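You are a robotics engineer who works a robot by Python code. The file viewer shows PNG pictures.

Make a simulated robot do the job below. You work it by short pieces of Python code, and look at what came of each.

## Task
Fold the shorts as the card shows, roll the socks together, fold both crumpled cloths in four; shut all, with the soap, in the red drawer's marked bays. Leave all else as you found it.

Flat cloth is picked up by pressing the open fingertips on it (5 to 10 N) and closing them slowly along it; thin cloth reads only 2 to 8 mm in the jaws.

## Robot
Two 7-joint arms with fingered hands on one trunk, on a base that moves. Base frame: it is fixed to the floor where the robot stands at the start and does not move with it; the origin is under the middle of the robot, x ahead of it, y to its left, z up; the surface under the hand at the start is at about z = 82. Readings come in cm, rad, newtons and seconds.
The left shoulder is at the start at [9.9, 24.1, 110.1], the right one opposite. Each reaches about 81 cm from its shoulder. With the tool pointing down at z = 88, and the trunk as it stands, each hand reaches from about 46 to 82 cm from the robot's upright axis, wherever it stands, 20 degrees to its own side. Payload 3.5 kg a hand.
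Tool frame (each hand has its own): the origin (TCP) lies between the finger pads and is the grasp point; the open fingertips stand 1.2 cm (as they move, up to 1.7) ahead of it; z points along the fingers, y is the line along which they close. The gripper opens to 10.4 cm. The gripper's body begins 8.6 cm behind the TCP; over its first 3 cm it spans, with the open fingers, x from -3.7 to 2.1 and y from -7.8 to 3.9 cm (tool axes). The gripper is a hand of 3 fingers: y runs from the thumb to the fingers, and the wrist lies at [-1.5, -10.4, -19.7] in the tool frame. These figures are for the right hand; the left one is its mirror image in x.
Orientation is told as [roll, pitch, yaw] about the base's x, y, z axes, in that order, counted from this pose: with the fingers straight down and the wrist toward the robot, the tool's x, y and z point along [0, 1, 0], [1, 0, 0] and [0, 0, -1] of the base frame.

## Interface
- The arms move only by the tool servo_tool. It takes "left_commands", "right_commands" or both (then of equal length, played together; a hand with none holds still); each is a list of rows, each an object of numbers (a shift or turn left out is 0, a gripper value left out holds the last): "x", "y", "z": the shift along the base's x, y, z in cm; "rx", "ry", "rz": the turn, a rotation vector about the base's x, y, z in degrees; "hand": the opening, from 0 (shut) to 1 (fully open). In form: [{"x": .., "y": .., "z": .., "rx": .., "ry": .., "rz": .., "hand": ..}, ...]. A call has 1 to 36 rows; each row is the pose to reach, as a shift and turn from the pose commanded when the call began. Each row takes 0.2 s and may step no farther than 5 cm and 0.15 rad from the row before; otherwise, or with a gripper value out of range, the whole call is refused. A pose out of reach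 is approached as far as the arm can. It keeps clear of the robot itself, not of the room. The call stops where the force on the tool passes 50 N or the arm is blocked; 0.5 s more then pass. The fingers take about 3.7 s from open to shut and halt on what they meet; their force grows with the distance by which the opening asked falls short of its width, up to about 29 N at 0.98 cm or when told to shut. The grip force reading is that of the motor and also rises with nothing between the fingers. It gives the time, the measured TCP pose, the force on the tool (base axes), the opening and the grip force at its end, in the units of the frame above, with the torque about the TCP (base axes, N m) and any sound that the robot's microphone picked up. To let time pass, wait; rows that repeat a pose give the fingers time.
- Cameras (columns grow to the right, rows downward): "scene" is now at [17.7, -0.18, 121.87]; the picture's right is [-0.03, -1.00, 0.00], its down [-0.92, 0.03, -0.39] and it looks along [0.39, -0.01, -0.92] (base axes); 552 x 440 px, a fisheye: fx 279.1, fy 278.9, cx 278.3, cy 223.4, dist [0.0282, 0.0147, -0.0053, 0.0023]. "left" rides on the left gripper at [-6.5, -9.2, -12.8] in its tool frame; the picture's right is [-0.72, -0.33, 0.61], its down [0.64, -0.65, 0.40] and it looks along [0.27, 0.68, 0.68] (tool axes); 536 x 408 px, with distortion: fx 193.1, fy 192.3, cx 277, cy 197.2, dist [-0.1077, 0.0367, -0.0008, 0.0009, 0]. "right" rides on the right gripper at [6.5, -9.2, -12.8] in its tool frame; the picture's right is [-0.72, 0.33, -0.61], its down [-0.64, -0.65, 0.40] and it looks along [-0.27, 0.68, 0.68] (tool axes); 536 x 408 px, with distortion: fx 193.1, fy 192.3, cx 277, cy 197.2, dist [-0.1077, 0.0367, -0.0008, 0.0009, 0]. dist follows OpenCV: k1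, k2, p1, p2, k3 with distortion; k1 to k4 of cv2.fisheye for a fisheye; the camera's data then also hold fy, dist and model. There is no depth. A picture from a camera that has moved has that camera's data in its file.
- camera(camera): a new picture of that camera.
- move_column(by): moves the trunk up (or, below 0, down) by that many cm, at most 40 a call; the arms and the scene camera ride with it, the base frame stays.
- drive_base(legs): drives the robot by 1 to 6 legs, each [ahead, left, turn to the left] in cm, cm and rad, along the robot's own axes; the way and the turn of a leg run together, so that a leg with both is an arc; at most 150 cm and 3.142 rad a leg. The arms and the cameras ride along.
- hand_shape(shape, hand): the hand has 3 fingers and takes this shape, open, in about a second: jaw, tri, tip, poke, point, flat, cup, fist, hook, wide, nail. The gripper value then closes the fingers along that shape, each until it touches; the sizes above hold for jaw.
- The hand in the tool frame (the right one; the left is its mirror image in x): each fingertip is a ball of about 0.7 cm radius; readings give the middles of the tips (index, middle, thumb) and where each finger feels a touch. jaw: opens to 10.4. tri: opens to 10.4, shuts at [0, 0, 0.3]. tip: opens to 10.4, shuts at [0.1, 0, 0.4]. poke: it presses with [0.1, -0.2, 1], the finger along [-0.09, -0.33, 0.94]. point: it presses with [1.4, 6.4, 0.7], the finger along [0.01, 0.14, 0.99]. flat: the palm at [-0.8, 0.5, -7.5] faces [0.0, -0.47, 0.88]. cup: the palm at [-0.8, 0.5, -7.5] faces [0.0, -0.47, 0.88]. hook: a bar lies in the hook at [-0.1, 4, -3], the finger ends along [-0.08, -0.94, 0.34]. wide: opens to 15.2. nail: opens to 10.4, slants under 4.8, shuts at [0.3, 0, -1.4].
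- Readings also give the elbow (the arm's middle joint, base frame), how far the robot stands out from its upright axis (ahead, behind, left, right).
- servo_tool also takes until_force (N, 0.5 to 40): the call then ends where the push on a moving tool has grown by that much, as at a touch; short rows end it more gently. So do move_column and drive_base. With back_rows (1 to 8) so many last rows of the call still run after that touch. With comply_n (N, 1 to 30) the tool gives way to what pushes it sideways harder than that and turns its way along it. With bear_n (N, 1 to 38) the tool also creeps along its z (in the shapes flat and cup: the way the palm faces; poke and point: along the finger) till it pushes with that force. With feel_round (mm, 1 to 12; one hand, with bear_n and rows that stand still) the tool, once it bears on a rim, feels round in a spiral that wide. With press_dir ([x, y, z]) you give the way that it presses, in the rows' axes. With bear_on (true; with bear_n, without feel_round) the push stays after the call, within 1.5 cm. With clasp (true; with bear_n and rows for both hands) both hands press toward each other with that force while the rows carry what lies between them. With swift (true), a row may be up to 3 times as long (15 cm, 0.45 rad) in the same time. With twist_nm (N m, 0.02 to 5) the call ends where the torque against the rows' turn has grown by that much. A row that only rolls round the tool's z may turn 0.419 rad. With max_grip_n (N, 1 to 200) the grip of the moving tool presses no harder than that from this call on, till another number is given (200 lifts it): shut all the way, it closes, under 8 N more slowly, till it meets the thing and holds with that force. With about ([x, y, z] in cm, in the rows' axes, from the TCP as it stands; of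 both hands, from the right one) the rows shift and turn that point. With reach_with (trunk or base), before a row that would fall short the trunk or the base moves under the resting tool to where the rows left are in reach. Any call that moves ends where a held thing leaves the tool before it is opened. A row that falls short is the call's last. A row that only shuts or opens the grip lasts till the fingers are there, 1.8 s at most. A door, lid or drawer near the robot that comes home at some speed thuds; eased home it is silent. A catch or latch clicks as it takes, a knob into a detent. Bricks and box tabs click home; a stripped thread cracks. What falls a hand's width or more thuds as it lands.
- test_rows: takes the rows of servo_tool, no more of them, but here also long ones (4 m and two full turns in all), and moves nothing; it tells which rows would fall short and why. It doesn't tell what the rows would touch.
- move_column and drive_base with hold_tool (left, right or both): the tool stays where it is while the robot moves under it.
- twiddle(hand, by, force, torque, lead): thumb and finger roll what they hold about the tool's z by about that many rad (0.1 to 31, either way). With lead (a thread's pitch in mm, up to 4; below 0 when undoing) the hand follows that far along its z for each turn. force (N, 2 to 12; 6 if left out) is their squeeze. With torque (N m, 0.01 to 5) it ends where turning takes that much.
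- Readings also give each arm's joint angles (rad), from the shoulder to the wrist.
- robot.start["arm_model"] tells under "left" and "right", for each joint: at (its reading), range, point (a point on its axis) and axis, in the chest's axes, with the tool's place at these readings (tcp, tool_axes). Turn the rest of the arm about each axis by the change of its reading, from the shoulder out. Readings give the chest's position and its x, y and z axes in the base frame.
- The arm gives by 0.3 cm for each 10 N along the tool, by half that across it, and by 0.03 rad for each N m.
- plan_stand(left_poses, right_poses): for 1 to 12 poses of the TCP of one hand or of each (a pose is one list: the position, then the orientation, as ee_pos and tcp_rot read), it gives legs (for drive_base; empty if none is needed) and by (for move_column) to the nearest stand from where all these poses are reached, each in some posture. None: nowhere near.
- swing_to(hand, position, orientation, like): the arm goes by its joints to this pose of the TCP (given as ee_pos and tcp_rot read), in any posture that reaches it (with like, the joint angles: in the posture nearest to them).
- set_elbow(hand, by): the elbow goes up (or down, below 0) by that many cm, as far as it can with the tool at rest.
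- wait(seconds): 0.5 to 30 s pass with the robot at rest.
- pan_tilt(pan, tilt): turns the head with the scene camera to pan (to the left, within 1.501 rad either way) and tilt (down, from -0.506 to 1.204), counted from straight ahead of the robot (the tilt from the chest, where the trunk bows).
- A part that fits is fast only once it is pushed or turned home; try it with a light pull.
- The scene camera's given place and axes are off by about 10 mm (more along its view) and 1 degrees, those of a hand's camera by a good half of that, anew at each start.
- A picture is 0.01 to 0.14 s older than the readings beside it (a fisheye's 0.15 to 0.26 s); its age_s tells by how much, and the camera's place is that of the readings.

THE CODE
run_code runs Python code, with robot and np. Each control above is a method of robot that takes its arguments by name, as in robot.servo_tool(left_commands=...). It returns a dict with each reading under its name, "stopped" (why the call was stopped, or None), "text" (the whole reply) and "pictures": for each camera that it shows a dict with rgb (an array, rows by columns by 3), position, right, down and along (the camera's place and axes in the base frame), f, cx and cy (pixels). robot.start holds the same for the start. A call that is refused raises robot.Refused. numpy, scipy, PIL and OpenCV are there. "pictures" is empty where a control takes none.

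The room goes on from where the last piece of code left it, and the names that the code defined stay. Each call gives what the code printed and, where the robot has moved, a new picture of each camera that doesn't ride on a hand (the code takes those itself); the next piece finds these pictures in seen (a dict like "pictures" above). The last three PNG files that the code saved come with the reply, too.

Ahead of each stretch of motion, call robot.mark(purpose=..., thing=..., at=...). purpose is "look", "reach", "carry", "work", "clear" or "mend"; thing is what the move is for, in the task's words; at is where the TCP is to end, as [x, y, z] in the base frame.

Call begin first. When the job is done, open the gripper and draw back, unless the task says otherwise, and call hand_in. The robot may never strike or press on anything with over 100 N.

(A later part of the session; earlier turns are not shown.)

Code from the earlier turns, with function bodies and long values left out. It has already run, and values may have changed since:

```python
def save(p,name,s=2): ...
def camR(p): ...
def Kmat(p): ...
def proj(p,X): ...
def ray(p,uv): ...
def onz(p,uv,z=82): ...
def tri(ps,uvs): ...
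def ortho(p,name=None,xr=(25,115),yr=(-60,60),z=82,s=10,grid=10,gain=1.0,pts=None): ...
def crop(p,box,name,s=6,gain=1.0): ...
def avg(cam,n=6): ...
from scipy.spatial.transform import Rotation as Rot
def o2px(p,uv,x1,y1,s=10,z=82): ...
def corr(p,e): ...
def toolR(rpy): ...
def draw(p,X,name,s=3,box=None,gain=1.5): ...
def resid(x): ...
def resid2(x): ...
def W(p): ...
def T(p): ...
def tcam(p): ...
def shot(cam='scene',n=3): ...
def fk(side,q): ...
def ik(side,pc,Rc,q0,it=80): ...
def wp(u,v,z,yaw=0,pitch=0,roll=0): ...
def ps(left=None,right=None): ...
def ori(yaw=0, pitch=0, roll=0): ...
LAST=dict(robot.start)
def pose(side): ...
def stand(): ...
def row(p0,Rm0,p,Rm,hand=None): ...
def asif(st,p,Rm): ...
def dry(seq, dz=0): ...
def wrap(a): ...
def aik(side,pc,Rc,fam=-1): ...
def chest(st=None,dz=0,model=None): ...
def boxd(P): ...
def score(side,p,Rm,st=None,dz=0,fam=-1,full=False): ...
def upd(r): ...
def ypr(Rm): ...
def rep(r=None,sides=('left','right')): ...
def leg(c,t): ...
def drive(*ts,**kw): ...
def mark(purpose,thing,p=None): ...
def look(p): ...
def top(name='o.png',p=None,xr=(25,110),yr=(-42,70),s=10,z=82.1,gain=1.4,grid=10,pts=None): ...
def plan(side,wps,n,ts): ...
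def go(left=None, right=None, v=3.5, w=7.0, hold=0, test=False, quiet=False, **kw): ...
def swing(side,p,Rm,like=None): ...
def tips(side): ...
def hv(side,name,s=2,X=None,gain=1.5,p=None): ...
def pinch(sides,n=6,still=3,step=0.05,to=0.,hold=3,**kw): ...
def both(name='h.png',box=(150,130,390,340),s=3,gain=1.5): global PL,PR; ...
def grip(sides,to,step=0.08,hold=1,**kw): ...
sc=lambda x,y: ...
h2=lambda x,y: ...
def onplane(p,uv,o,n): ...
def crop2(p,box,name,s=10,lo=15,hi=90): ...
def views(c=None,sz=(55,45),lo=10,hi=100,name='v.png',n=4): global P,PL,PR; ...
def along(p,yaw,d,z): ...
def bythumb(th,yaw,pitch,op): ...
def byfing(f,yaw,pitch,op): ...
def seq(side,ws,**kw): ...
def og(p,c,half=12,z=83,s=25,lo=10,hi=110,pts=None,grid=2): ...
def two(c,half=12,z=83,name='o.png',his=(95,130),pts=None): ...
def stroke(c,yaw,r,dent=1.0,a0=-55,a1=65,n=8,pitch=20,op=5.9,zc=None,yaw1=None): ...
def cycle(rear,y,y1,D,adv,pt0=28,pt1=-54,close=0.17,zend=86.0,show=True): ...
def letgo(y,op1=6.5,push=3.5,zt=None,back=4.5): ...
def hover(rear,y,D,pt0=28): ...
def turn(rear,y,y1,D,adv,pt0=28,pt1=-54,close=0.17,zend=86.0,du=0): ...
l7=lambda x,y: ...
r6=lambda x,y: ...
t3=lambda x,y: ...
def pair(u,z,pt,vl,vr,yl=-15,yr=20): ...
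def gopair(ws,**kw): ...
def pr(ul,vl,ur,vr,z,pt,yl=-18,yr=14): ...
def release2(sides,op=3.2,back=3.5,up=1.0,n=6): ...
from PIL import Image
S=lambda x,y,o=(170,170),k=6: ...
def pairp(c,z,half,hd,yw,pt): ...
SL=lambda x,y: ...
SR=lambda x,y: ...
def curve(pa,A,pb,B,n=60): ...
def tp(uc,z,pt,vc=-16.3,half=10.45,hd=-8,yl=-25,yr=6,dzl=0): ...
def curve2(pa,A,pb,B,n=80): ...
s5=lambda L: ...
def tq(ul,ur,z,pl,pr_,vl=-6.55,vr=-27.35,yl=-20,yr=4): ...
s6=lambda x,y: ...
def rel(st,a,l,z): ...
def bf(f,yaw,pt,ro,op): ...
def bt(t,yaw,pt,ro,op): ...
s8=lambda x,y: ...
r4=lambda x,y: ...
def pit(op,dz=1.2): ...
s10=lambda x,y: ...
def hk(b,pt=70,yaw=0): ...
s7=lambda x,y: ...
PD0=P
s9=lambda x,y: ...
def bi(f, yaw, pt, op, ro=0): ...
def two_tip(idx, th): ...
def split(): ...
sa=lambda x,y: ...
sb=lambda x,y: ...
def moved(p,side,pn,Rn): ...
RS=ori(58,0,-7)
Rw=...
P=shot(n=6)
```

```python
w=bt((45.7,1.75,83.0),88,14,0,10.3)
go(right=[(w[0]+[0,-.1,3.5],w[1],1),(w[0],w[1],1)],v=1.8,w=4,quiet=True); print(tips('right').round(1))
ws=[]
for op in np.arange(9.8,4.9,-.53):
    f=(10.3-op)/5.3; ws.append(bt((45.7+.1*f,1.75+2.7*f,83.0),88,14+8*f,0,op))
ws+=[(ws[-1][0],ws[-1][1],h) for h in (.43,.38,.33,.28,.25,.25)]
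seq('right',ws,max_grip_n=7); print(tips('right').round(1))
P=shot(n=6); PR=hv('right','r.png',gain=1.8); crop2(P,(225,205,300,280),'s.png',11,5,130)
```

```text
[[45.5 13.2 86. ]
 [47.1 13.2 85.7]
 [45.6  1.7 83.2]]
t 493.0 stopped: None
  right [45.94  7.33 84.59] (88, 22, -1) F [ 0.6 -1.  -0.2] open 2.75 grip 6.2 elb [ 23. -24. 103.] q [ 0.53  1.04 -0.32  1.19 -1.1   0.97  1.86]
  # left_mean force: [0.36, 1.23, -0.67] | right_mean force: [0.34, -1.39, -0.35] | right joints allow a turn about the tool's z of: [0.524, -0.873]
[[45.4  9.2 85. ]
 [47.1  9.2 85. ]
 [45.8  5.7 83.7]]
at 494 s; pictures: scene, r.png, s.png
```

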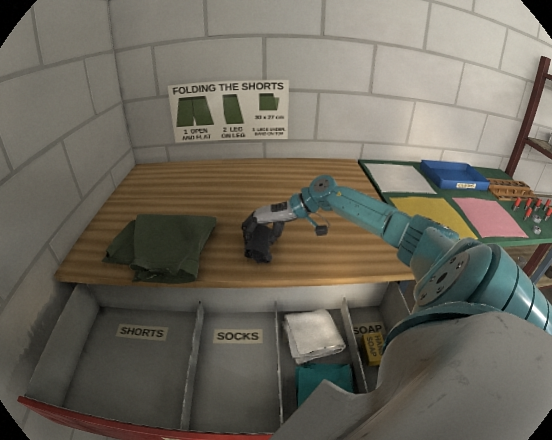

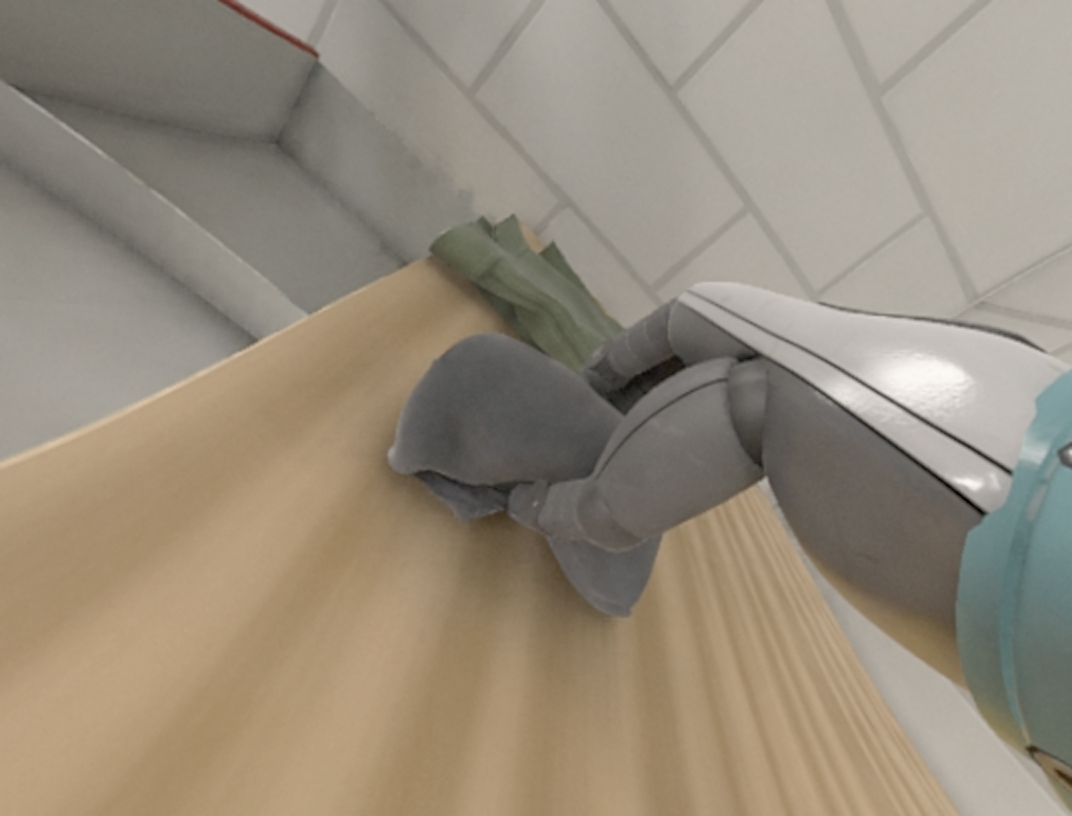

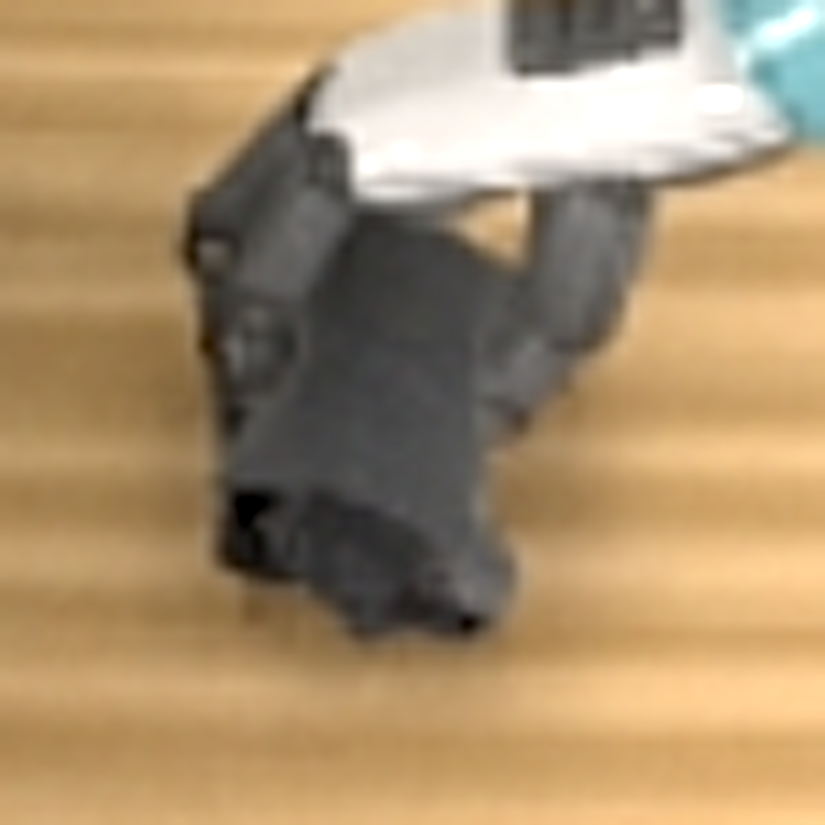

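```python
mark('carry','socks',(24,13,68))
Rw=[((45.9,7.4,88),ori(88,22),0.2),((41,10,92.5),ori(89,22),0.2),((30,15,91),ori(90,22),0.2),((24,16.5,84),ori(90,22),0.2)]
if go(right=Rw+[((24,16.5,73),ori(90,22)),((24,12.5,67.2),ori(90,22))],test=True): go(right=Rw,v=2.2,w=5)
P=shot(n=6); PR=hv('right','r.png',gain=1.8); PL=shot('left',5)
x,y=proj(P,pose('right')[0])[0].astype(int); crop2(P,(x-45,y-45,x+45,y+55),'s.png',9,5,110); hv('left','l.png',p=PL,gain=1.6)
```

```text
15 rows: every row is in reach
t 497.8 stopped: None
  right [23.99 16.45 83.93] (90, 22, 0) F [-0.2 -1.5 -0.4] open 2.07 grip 1.1 elb [ 20. -28. 103.] q [ 0.23  1.11 -0.49  2.07 -1.94  0.46  2.88]
  # right joints allow a turn about the tool's z of: [0.698, -4.712]
at 498 s; pictures: scene, r.png, s.png, l.png
```

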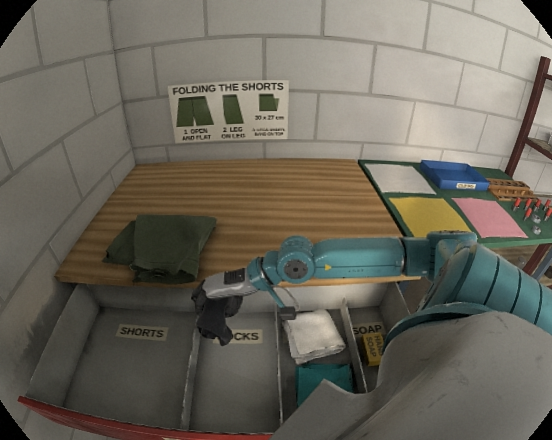

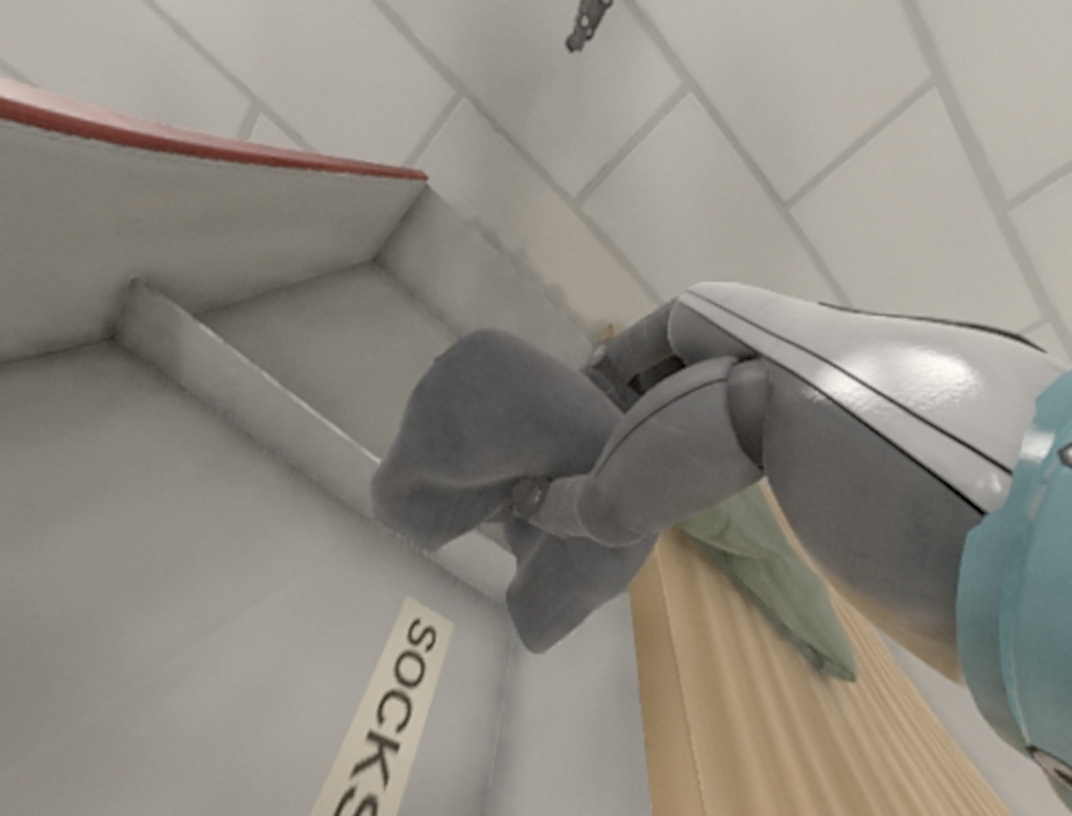

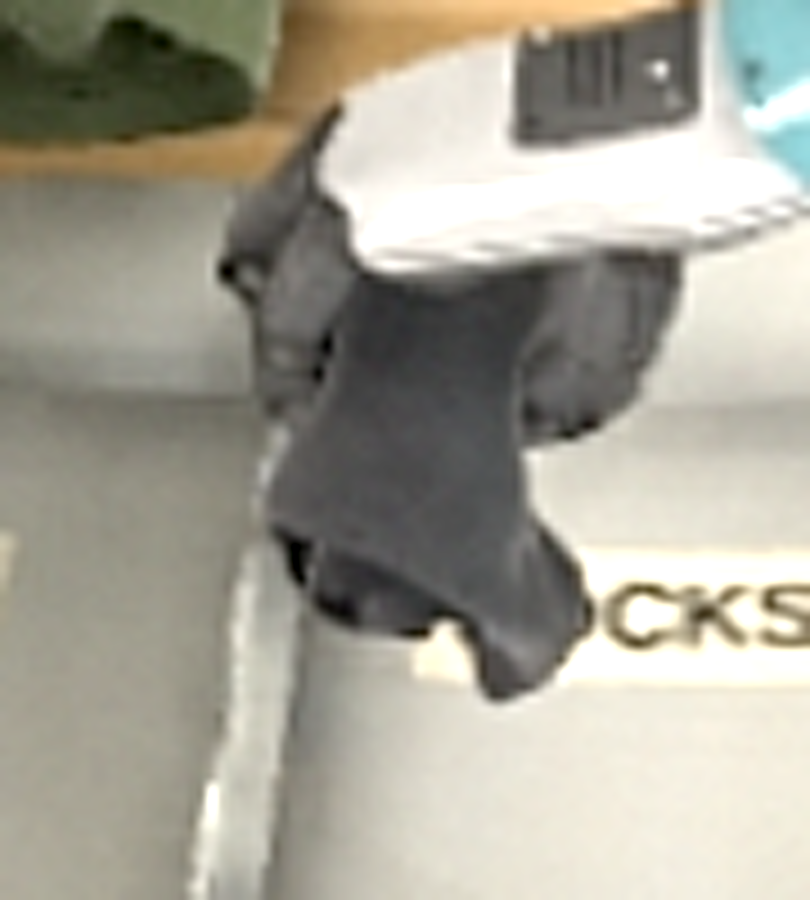

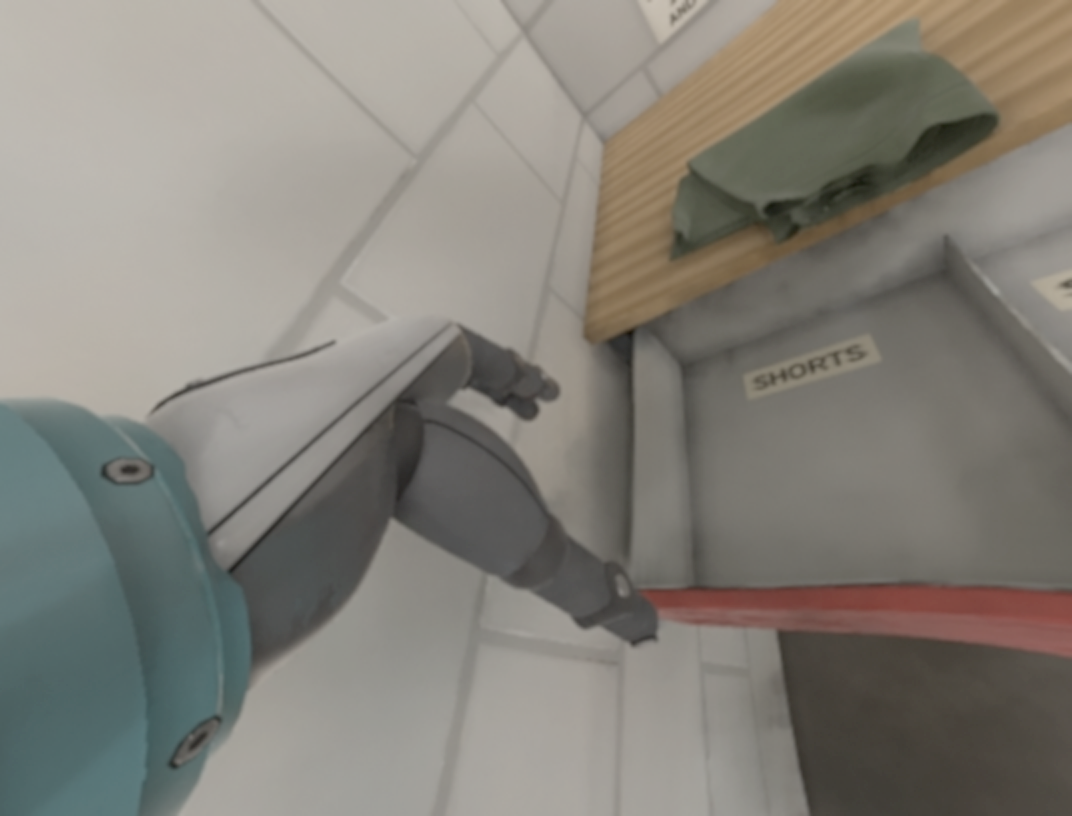

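```python
Rw=[((23,17.8,76),ori(90,22),0.1),((22,18.2,70.2),ori(90,22),0.1),((22,17.6,68.7),ori(90,22),0.1),((22,15.5,68.0),ori(90,22),0.1),((22,13.6,67.4),ori(90,22),0.1),((22,12.7,67.0),ori(90,22),0.1)]
go(right=Rw[:2],v=2.0,max_grip_n=6,quiet=True); go(right=Rw[2:],v=0.9)
print(tips('right').round(1))
P=shot(n=6); PR=hv('right','r.png',gain=2.0); PL=shot('left',5)
x,y=proj(P,pose('right')[0])[0].astype(int); crop2(P,(x-40,y-40,x+40,y+45),'s.png',10,5,110)
```

```text
t 502.6 stopped: None
  right [21.93 12.69 67.06] (90, 22, 0) F [ 0.2 -0.1  1.8] open 1.54 grip 6.1 elb [ 14. -27.  95.] q [ 0.04  0.83 -0.53  1.63 -1.28  0.32  1.8 ]
  # right joints allow a turn about the tool's z of: [0.175, -4.189]
[[21.3 14.3 67.2]
 [23.  14.2 67.1]
 [21.9 11.4 66.1]]
at 504 s; pictures: scene, r.png, s.png
```

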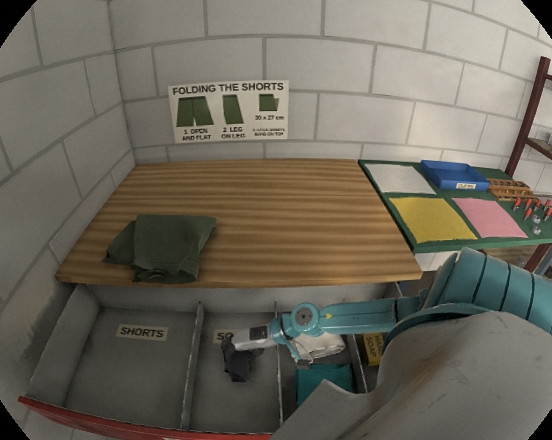

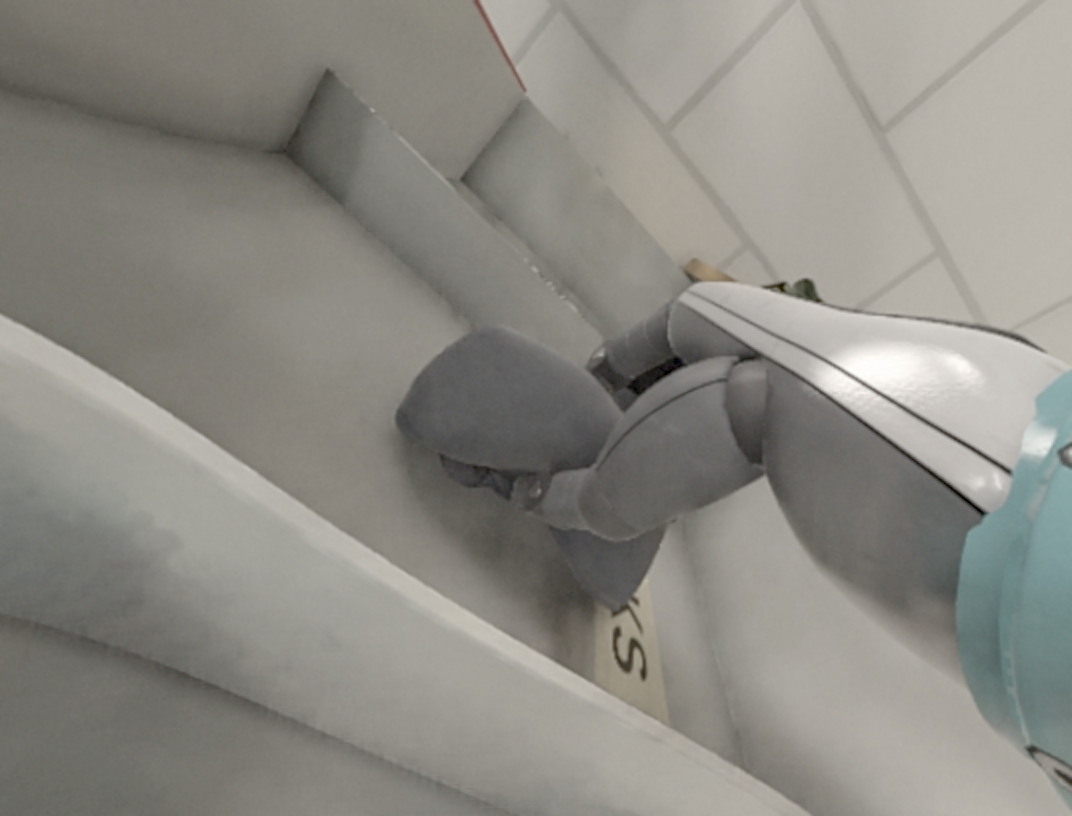

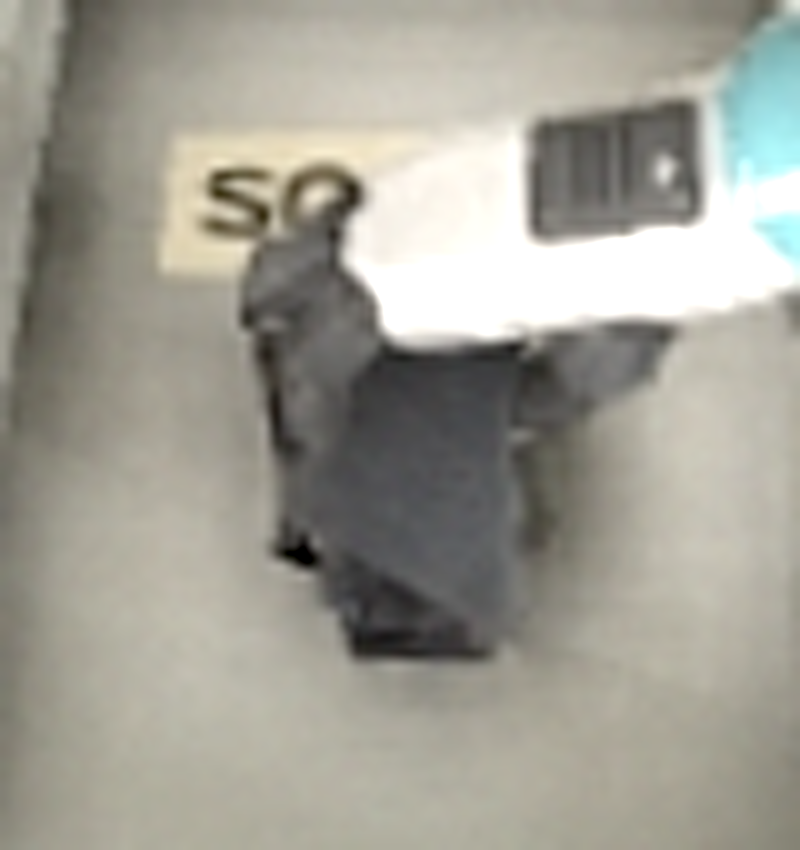

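```python
p0=pose('right')[0]
ws=[(p0+[0,.4*f,.1*f],ori(90,22-10*f),(1.6+8.2*f)/10.4) for f in np.linspace(0,1,17)[1:]]
ws+=[(p0+[0,.4,z],ori(90,12),.95) for z in (1.0,2.8,5.2,8)]
mark('clear','socks',ws[-1][0])
seq('right',ws)
go(right=[((23,13,82),ori(75,12),0.8),((24,16,90),ori(55,12),0.6)],v=3,w=7)
P=shot(n=8); PR=hv('right','r.png',gain=2.0); crop2(P,(200,320,290,405),'s.png',10,5,110); two((22,13),half=12,z=67,his=(110,110))
```

```text
t 508.9 stopped: None
  right [21.95 13.07 75.02] (90, 12, -1) F [ 0.2 -1.1  0.1] open 9.79 grip 0.1 elb [ 16. -28.  98.] q [ 0.05  0.92 -0.4   1.99 -2.11  0.62  2.78]
  # right joints allow a turn about the tool's z of: [0.698, -4.712]
t 510.5 stopped: None
  right [24.04 15.55 89.43] (56, 12, 1) F [ 0.3 -0.4 -0.2] open 6.78 grip 0.3 elb [  3. -11.  87.] q [ 0.18  0.08  0.1   2.42 -2.86  1.61  3.01]
  # right hand out of reach, approached as far as the arm can: row 6 (row 6: joint 5, 7 at its end (1 is at the shoulder); short by 0.7 cm and 0.035 rad) | right joints allow a turn about the tool's z of: [0.0, -6.283]
at 510 s; pictures: scene, r.png, s.png, o.png
```

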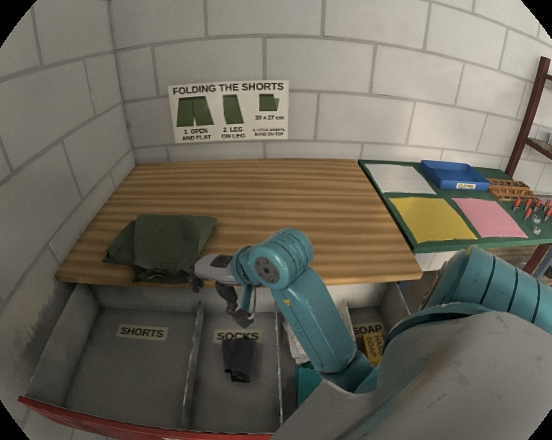

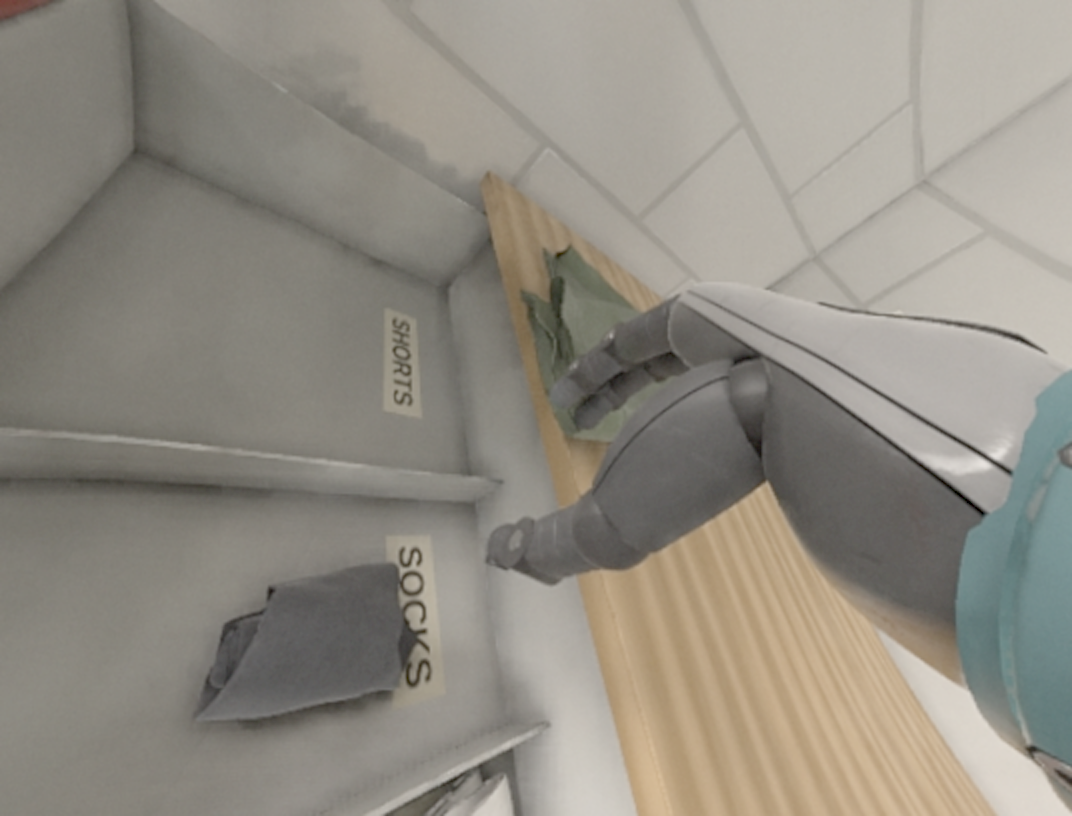

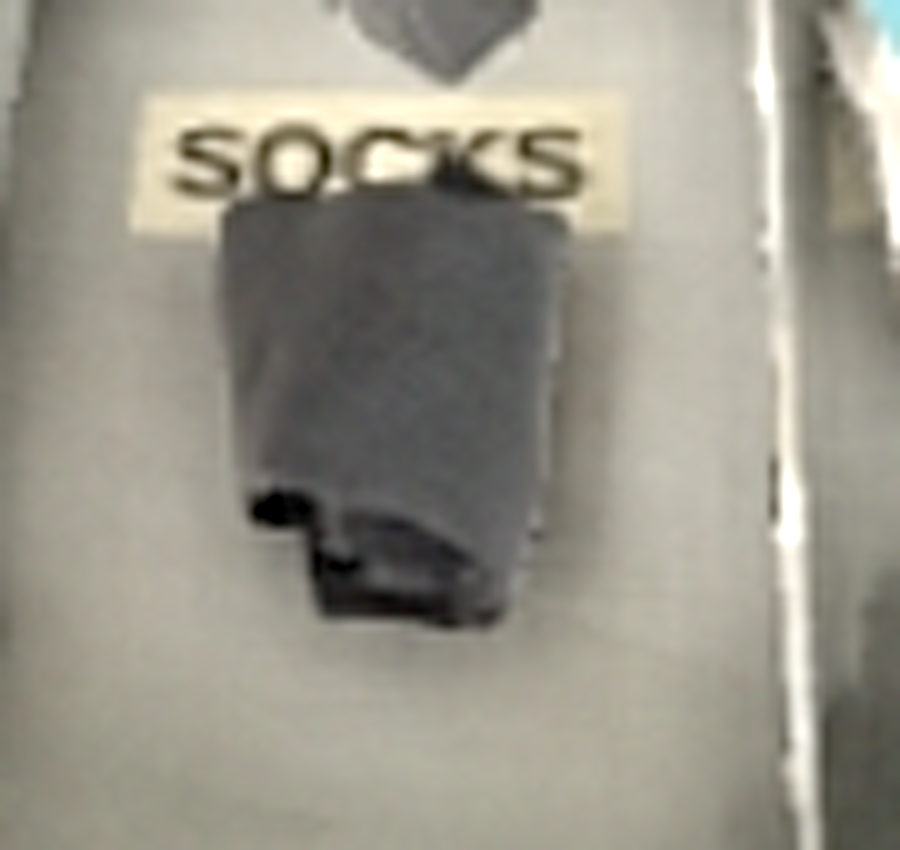

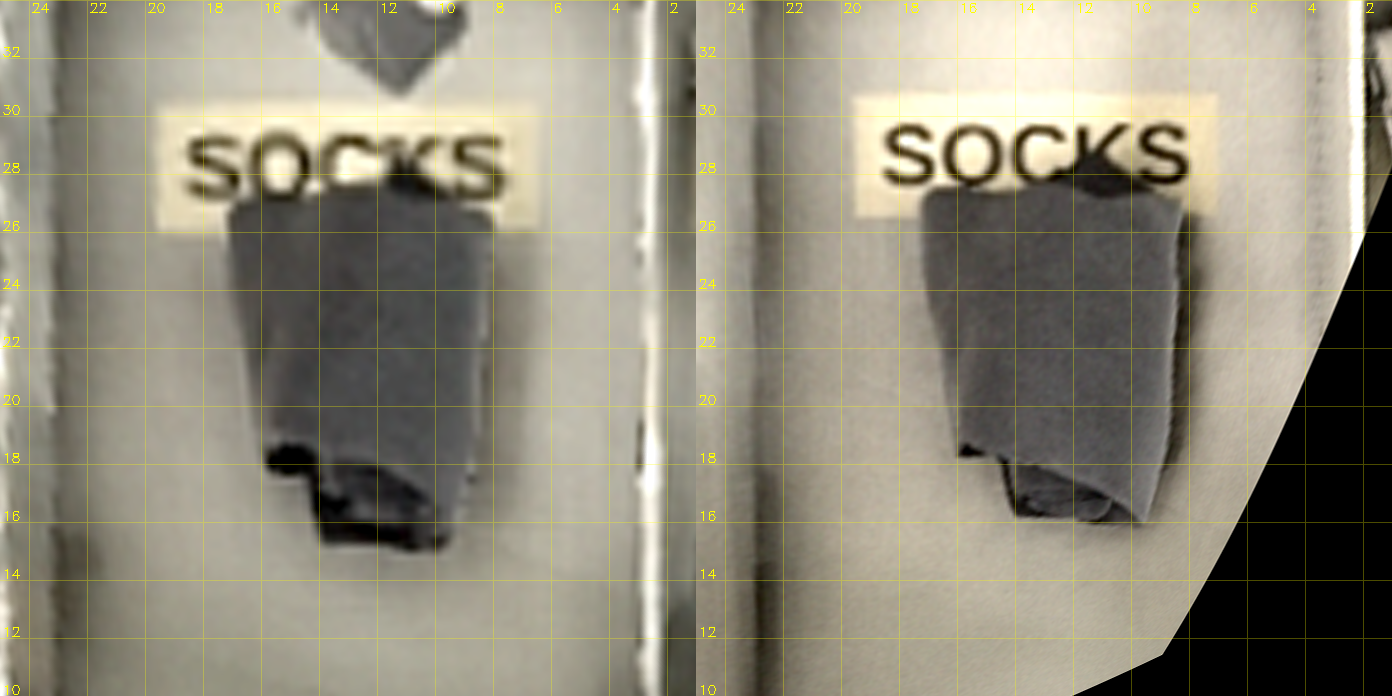

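```python
P=shot(n=10); PL=shot('left',8); PR=shot('right',8)
crop2(P,(95,200,230,295),'s.png',8,10,120); crop2(PL,(325,0,510,140),'l.png',6,20,140)
ims=[og(p,(46,36),20,83,17,hi=h) for p,h in ((P,130),(PL,150))]; Image.fromarray(np.hstack(ims)).save('o.png')
```

```text
at 510 s; pictures: s.png, l.png, o.png
```

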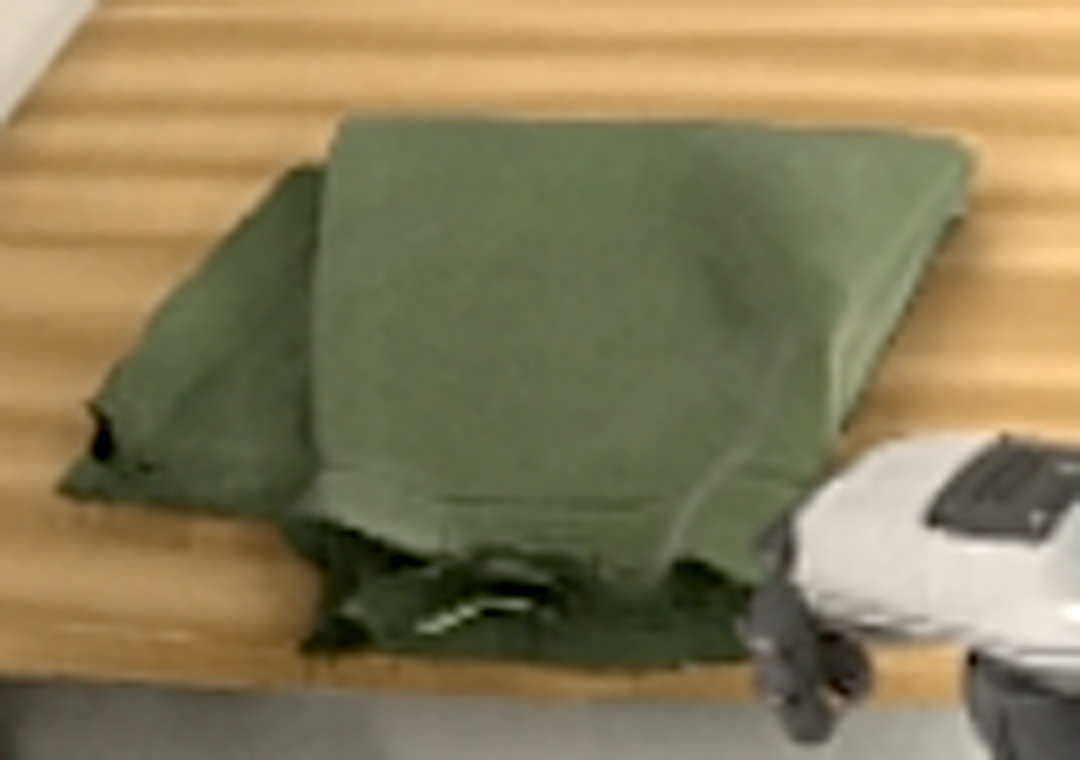

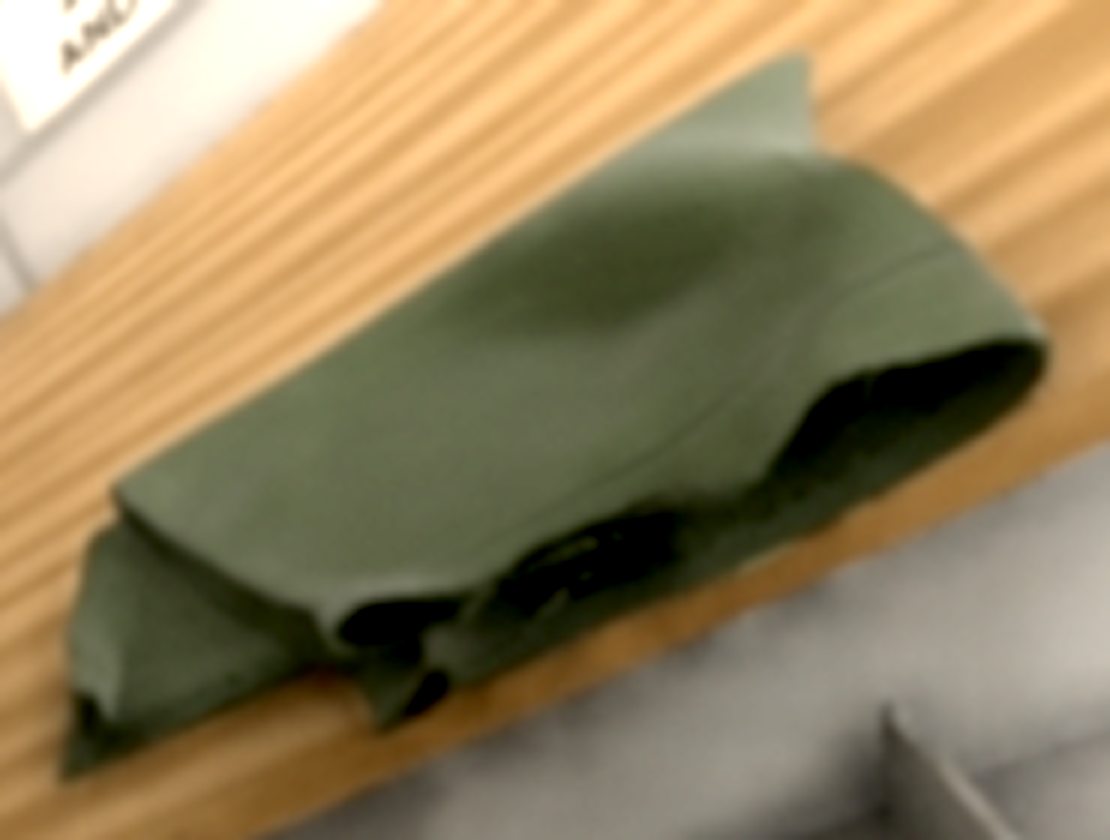

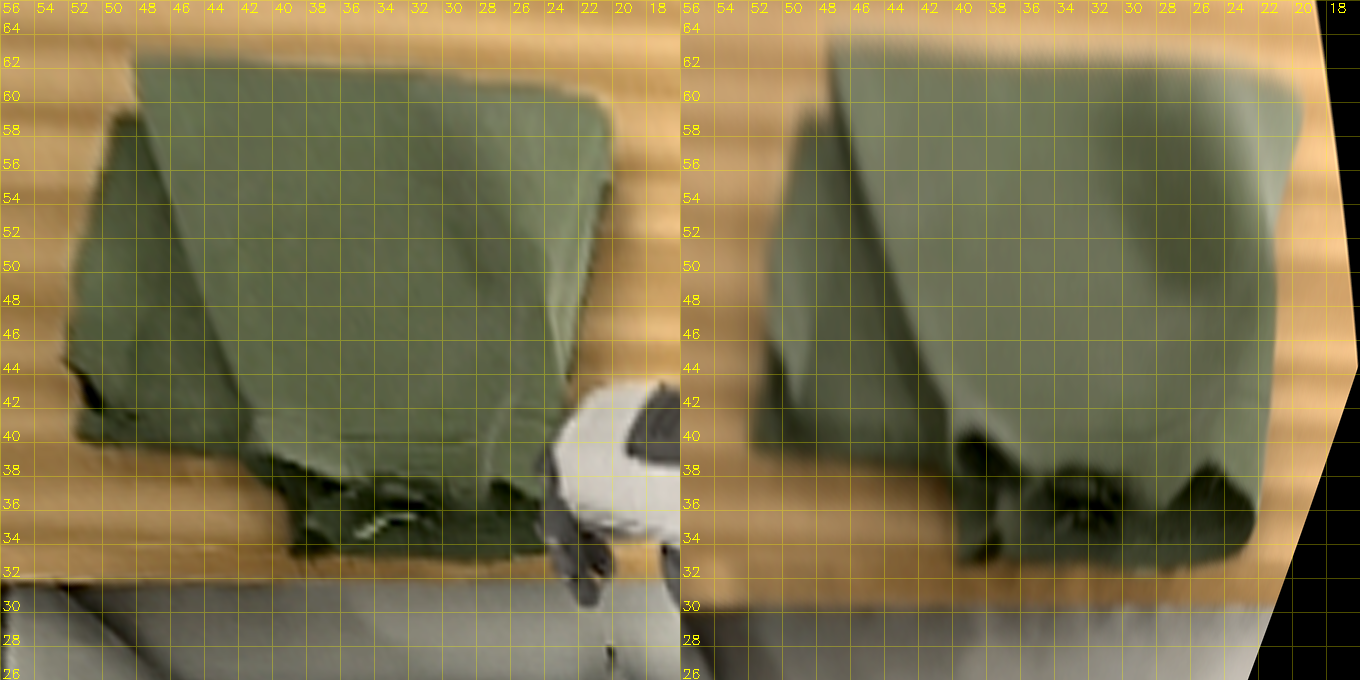

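```python
def bfs(side,f,yaw,pt,op,ro=0):
    Rm=ori(yaw,pt,ro); x=.25 if side=='left' else -.25
    return (np.asarray(f,float)-Rm@np.array([x,(op/2+.72),.35]),Rm,op/10.4)
def SP(yl,yr):
    L=[bfs('left',(44.5,46.5,84),yl,6,5.2),bfs('left',(35.7,51.9,84),yl,46,1.3),((25,52,78),ori(yl,38)),((17,52,68.5),ori(yl,8)),((16,52,80),ori(yl,0))]
    R=[bfs('right',(42,28,85.3),yr,14,8),bfs('right',(36,33.6,85.3),yr,50,2.5),((25,33.6,78),ori(yr,38)),((17,33.6,68.5),ori(yr,8)),((16,33.6,80),ori(yr,0))]
    return L,R
for st in [None,(-22,5,35),(-22,10,30),(-22,14,25),(-22,10,20),(-22,16,32),(-22,20,35)]:
    for yl,yr in [(0,15)]:
        L,R=SP(yl,yr); ol=[score('left',w[0],w[1],st=st,full=True) for w in L]; orr=[score('right',w[0],w[1],st=st,full=True) for w in R]
        print(st,'L',[round(float(o[0]),2) for o in ol],[None if o[2] is None else int(o[2][1]) for o in ol],'R',[round(float(o[0]),2) for o in orr])
L,R=SP(0,15); st=(-22,14,28)
for s,W_ in (('left',L),('right',R)):
    for w in W_:
        o=score(s,w[0],w[1],st=st,full=True); print(s,np.round(w[0],1),round(o[0],2),o[1].round(2),o[2].round(0))
```

```text
None L [-9.0, -9.0, -9.0, -9.0, 0.29] [None, None, None, None, 46] R [0.65, 0.6, 0.48, 0.49, 0.52]
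(-22, 5, 35) L [-9.0, 0.13, 0.59, 0.6, 0.6] [None, 43, 48, 49, 49] R [0.66, 0.57, 0.45, 0.42, 0.43]
(-22, 10, 30) L [-9.0, 0.51, 0.6, 0.6, 0.6] [None, 50, 49, 49, 49] R [0.68, 0.6, 0.47, 0.48, 0.46]
(-22, 14, 25) L [0.09, 0.6, 0.6, 0.6, 0.6] [50, 49, 50, 50, 49] R [0.6, 0.6, 0.51, 0.5, 0.46]
(-22, 10, 20) L [0.22, 0.6, 0.6, 0.6, 0.6] [50, 49, 50, 50, 48] R [0.6, 0.43, 0.38, 0.3, 0.34]
(-22, 16, 32) L [-9.0, 0.52, 0.54, 0.55, 0.56] [None, 51, 49, 51, 50] R [0.58, 0.6, 0.43, 0.45, 0.43]
(-22, 20, 35) L [-9.0, 0.41, 0.43, 0.44, 0.44] [None, 53, 52, 52, 52] R [0.44, 0.6, 0.38, 0.4, 0.3]
left [41.2 46.2 84. ] -0.04 [ 1.47 -0.12 -1.6   0.42  1.38 -0.59  0.12] [  2.  47. 109.]
left [34.5 51.6 83.3] 0.6 [ 0.64  0.21 -0.55  1.25  0.78 -0.14 -0.37] [-15.  51.  92.]
left [25 52 78] 0.6 [ 0.36  0.33 -0.45  1.54  0.64 -0.29 -0.27] [-23.  50.  89.]
left [17.  52.  68.5] 0.6 [ 0.34  0.33 -0.44  1.55  0.46 -0.8  -0.12] [-24.  50.  89.]
left [16 52 80] 0.6 [ 0.44  0.24 -0.28  1.86  0.41 -1.4  -0.1 ] [-20.  50.  89.]
right [37.4 27.  84.5] 0.6 [ 1.53  0.6  -1.85  1.8   0.38 -1.31  1.79] [ 26.  -4. 111.]
right [34.5 33.4 84. ] 0.6 [ 0.67  0.28 -1.17  1.58 -0.95 -1.32  1.58] [12. -1. 92.]
right [25.  33.6 78. ] 0.48 [ 0.63  0.23 -1.35  1.64 -0.8  -1.53  1.6 ] [11. -0. 91.]
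right [17.  33.6 68.5] 0.49 [ 0.65  0.16 -1.39  1.56 -0.27 -1.52  1.6 ] [10.  2. 91.]
right [16.  33.6 80. ] 0.48 [ 1.61  0.09 -2.06  1.89  0.74 -1.52  2.25] [ 22.  10. 112.]
at 510 s; pictures: none, as the robot has not moved
```

```python
Q1=moved(PR,'right',(47.2,-30.2,85.22),ori(87,0)); Q2=moved(PR,'right',(48.19,-15.1,91.68),ori(87,-15)); Q3=moved(PR,'right',(48.43,-8.02,85.82),ori(87,-32))
ax=np.array([-1,-11.6,0])
print('A bottom',(tri([Q1,Q2],[h2(253,326),h2(260,328)])[0]-ax).round(1),'C bottom',(tri([Q1,Q2,Q3],[h2(172,315),h2(173,203),h2(205,132)])[0]-ax).round(1),'D',(tri([Q1,Q2,Q3],[h2(35,388),h2(75,400),h2(147,347)])[0]-ax).round(1))
def pl(Q,a,b):
    o=np.array(Q['position']); A=onz(Q,h2(*a),20)[0]-o; B=onz(Q,h2(*b),20)[0]-o; n=np.cross(A,B); n/=np.linalg.norm(n); return n,n@o
for nm,L_ in dict(A=[(Q1,(302,0),(253,326)),(Q2,(172,0),(260,328)),(Q3,(130,0),(290,268))],C=[(Q1,(222,25),(172,315)),(Q2,(135,42),(173,203)),(Q3,(100,0),(205,132))],B=[(Q1,(78,8),(250,325)),(Q2,(0,205),(258,325)),(Q3,(0,200),(290,268))]).items():
    N=[pl(*x) for x in L_]
    print(nm,[ (np.linalg.lstsq(np.array([n[:2] for n,d in N]),np.array([d-n[2]*z for n,d in N]),rcond=None)[0]-ax[:2]).round(1) for z in (30,50,65,75)])
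```

```text
A bottom [15.4  7.9 26.3] C bottom [-2.8 11.7 27.1] D [  7.7 -15.8  27.7]
A [array([16.5,  6.7]), array([14.3, 10.2]), array([12.5, 12.8]), array([11.4, 14.5])]
C [array([-3.4, 14.4]), array([ 1.1, 14.3]), array([ 4.5, 14.2]), array([ 6.7, 14.2])]
B [array([15. ,  6.8]), array([14.9,  1.3]), array([14.9, -2.9]), array([14.8, -5.7])]
at 510 s; pictures: none, as the robot has not moved
```

```python
def SP(yl,yr):
    L=[bfs('left',(43.4,46.5,84),yl,10,4.3),bfs('left',(35.5,51.9,84),yl,46,1.3),((25,52,78),ori(yl,38)),((17,52,68.5),ori(yl,8)),((16,52,80),ori(yl,0))]
    R=[bfs('right',(42,28,85.3),yr,14,8),bfs('right',(36,33.6,85.3),yr,50,2.5),((25,33.6,78),ori(yr,38)),((17,33.6,68.5),ori(yr,8)),((16,33.6,80),ori(yr,0))]
    return L,R
for st in [(-24.5,10,15),(-24.5,12,20),(-24.5,14,15),(-24.5,14,20),(-24.5,17,20),(-24.5,17,12),(-24.5,20,22)]:
    L,R=SP(0,15); ol=[score('left',w[0],w[1],st=st,full=True) for w in L]; orr=[score('right',w[0],w[1],st=st,full=True) for w in R]
    print(st,'L',[round(float(o[0]),2) for o in ol],[None if o[2] is None else int(o[2][1]) for o in ol],'R',[round(float(o[0]),2) for o in orr])
st=(-24.5,14,18); L,R=SP(0,15)
def allq(side,p,Rm,st):
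    cp,cR=chest(st); Q,m,el,w,d=aik(side,cR.T@(np.array(p,float)-cp),cR.T@Rm,-1); e=el@cR.T+cp
    for i in range(0,len(Q),max(1,len(Q)//24)):
        if m[i]>.1: print('   ',Q[i].round(2),e[i].round(0))
for w in (L[1],L[3]): print(w[0]); allq('left',w[0],w[1],st)
print(LAST['left_joint angles'],LAST['right_joint angles'])
```

```text
(-24.5, 10, 15) L [0.34, 0.6, 0.6, 0.6, 0.6] [52, 50, 49, 49, 49] R [0.53, 0.31, 0.29, 0.21, 0.27]
(-24.5, 12, 20) L [0.18, 0.6, 0.6, 0.6, 0.6] [51, 49, 49, 49, 48] R [0.6, 0.5, 0.46, 0.38, 0.42]
(-24.5, 14, 15) L [0.42, 0.6, 0.6, 0.6, 0.53] [52, 50, 49, 49, 48] R [0.6, 0.46, 0.43, 0.36, 0.39]
(-24.5, 14, 20) L [0.21, 0.6, 0.6, 0.6, 0.6] [52, 50, 49, 49, 50] R [0.6, 0.57, 0.52, 0.45, 0.46]
(-24.5, 17, 20) L [0.25, 0.58, 0.58, 0.58, 0.55] [54, 50, 50, 49, 50] R [0.6, 0.6, 0.6, 0.55, 0.5]
(-24.5, 17, 12) L [0.55, 0.56, 0.6, 0.6, 0.44] [50, 51, 50, 49, 48] R [0.6, 0.5, 0.48, 0.41, 0.42]
(-24.5, 20, 22) L [0.19, 0.46, 0.48, 0.48, 0.46] [55, 52, 52, 52, 52] R [0.6, 0.6, 0.54, 0.55, 0.49]
[34.2965491 51.65      83.2576349]
    [ 0.55 -0.29  0.46  1.36  0.91 -0.7  -1.36] [-10.  36.  91.]
    [ 0.49 -0.14  0.24  1.36  0.97 -0.56 -1.19] [-12.  40.  90.]
    [ 0.47  0.02  0.03  1.36  0.99 -0.42 -0.99] [-13.  44.  89.]
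    [ 0.48  0.17 -0.18  1.36  0.92 -0.28 -0.7 ] [-15.  48.  90.]
    [ 0.53  0.33 -0.4   1.36  0.54 -0.16 -0.11] [-15.  51.  91.]
    [ 0.62  0.46 -0.64  1.36 -0.43 -0.15  1.07] [-15.  55.  93.]
    [ 0.74  0.58 -0.91  1.36 -0.9  -0.26  1.75] [-14.  58.  96.]
    [ 0.91  0.65 -1.22  1.36 -0.99 -0.4   2.06] [-12.  60.  99.]
    [ 1.11  0.68 -1.55  1.36 -0.98 -0.54  2.26] [-10.  62. 103.]
    [ 1.31  0.66 -1.88  1.36 -0.92 -0.68  2.44] [ -8.  62. 106.]
    [ 1.49  0.59 -2.2   1.36 -0.84 -0.81  2.6 ] [ -5.  61. 109.]
(17, 52, 68.5)
    [ 0.23 -0.15  0.32  1.62  0.34 -1.03 -0.76] [-19.  37.  87.]
    [ 0.19  0.02  0.13  1.62  0.4  -0.96 -0.55] [-21.  42.  87.]
    [ 0.19  0.21 -0.06  1.62  0.43 -0.88 -0.32] [-23.  46.  88.]
    [ 0.22  0.39 -0.26  1.62  0.45 -0.8  -0.08] [-24.  51.  89.]
    [ 0.29  0.56 -0.48  1.62  0.43 -0.71  0.18] [-24.  55.  91.]
    [ 0.42  0.71 -0.74  1.62  0.38 -0.63  0.47] [-22.  59.  94.]
    [ 0.62  0.82 -1.07  1.62  0.28 -0.57  0.8 ] [-20.  62.  98.]
    [ 0.88  0.88 -1.46  1.62  0.14 -0.53  1.17] [-18.  64. 101.]
    [ 1.16  0.86 -1.86  1.62 -0.03 -0.52  1.56] [-14.  65. 105.]
    [ 1.4   0.78 -2.22  1.62 -0.19 -0.54  1.95] [-11.  64. 108.]
[-0.576, 2.48, 0.602, 2.143, 0.974, -0.571, 1.477] [0.18, 0.075, 0.103, 2.419, -2.861, 1.607, 3.014]
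at 510 s; pictures: none, as the robot has not moved
```

```python
def FK(side,q,st=None):
    m=robot.start['arm_model'][side]; pts=np.array(m['point'],float); axs=np.array(m['axis'],float); tcp=np.array(m['tcp'],float); Rt=np.array(m['tool_axes']).T
    for j in range(7):
        Rj=Rot.from_rotvec(axs[j]/np.linalg.norm(axs[j])*(q[j]-m['at'][j])).as_matrix(); o=pts[j].copy()
        pts[j+1:]=(pts[j+1:]-o)@Rj.T+o; axs[j+1:]=axs[j+1:]@Rj.T; tcp=Rj@(tcp-o)+o; Rt=Rj@Rt
    cp,cR=chest(st); return cR@tcp+cp,cR@Rt,pts@cR.T+cp
for s in ('left','right'): print(FK(s,LAST[s+'_joint angles'])[0].round(1),pose(s)[0].round(1))
def near(side,p,Rm,qref,st=None):
    cp,cR=chest(st); best=None
    for fam in (-1,1):
        Q,m,el,w,d=aik(side,cR.T@(np.array(p,float)-cp),cR.T@Rm,fam); c_=np.abs(Q-qref).sum(1)+100*(m<.1); i=np.argmin(c_)
        if best is None or c_[i]<best[0]: best=(c_[i],Q[i])
    return best[1]
def sim(side,q1,st=None,q0=None):
    q0=np.array(LAST[side+'_joint angles']) if q0 is None else q0; print(side,'to',q1.round(2))
    for f in np.linspace(0,1,9):
        p,Rm,pts=FK(side,q0+(q1-q0)*f,st); print('   tcp',p.round(0),'wrist',pts[5].round(0),'elbow',pts[3].round(0))
ST=(-24.5,13,17)
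pr_,Rr_=asif(ST,np.array([33,24,95.]),ori(18,14)); print(pr_.round(1),ypr(Rr_))
qr=near('right',pr_,Rr_,np.array([1.2,.3,-1.2,1.6,.3,-1.3,1.2])); sim('right',qr)
ql=near('left',(35,46,94),ori(10,10),np.array([.9,.0,-.3,1.3,.6,-1.0,-.3]),st=ST); sim('left',ql,st=ST)
```

```text
[  1.   48.7 101. ] [  0.9  48.8 101. ]
[24.  15.6 89.5] [24.  15.6 89.4]
[21.7 36.6 95. ] (46, 14, 0)
right to [ 1.22  0.39 -1.14  1.85  0.32 -1.55  1.14]
   tcp [24. 16. 89.] wrist [ 18.   3. 107.] elbow [  3. -11.  87.]
   tcp [ 19.  27. 100.] wrist [ 17.   7. 108.] elbow [ 6. -9. 88.]
   tcp [ 12.  32. 111.] wrist [ 17.  11. 110.] elbow [ 9. -7. 89.]
   tcp [  8.  33. 121.] wrist [ 15.  14. 111.] elbow [12. -5. 91.]
   tcp [  9.  34. 126.] wrist [ 14.  17. 112.] elbow [15. -3. 93.]
   tcp [ 13.  38. 125.] wrist [ 13.  20. 113.] elbow [17. -2. 95.]
   tcp [ 17.  43. 118.] wrist [ 12.  22. 113.] elbow [20. -1. 98.]
   tcp [ 20.  43. 106.] wrist [ 12.  23. 112.] elbow [ 22.  -0. 101.]
   tcp [22. 37. 95.] wrist [ 13.  25. 112.] elbow [ 23.   0. 104.]
left to [ 0.91 -0.   -0.22  1.5   0.07 -1.42  0.13]
   tcp [ 20.  44. 101.] wrist [  7.  46. 119.] elbow [-12.  60. 134.]
   tcp [ 21.  60. 108.] wrist [  5.  56. 123.] elbow [-20.  65. 131.]
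   tcp [ 17.  73. 111.] wrist [  1.  64. 123.] elbow [-27.  67. 125.]
   tcp [ 12.  82. 108.] wrist [ -3.  70. 120.] elbow [-31.  68. 117.]
   tcp [ 10.  85. 101.] wrist [ -3.  72. 114.] elbow [-30.  67. 108.]
   tcp [13. 82. 93.] wrist [  0.  71. 108.] elbow [-25.  63. 100.]
   tcp [20. 74. 88.] wrist [  7.  66. 105.] elbow [-18.  58.  95.]
   tcp [28. 61. 88.] wrist [ 15.  57. 106.] elbow [-10.  52.  94.]
   tcp [35. 46. 94.] wrist [ 21.  45. 112.] elbow [-3. 44. 97.]
at 510 s; pictures: none, as the robot has not moved
```

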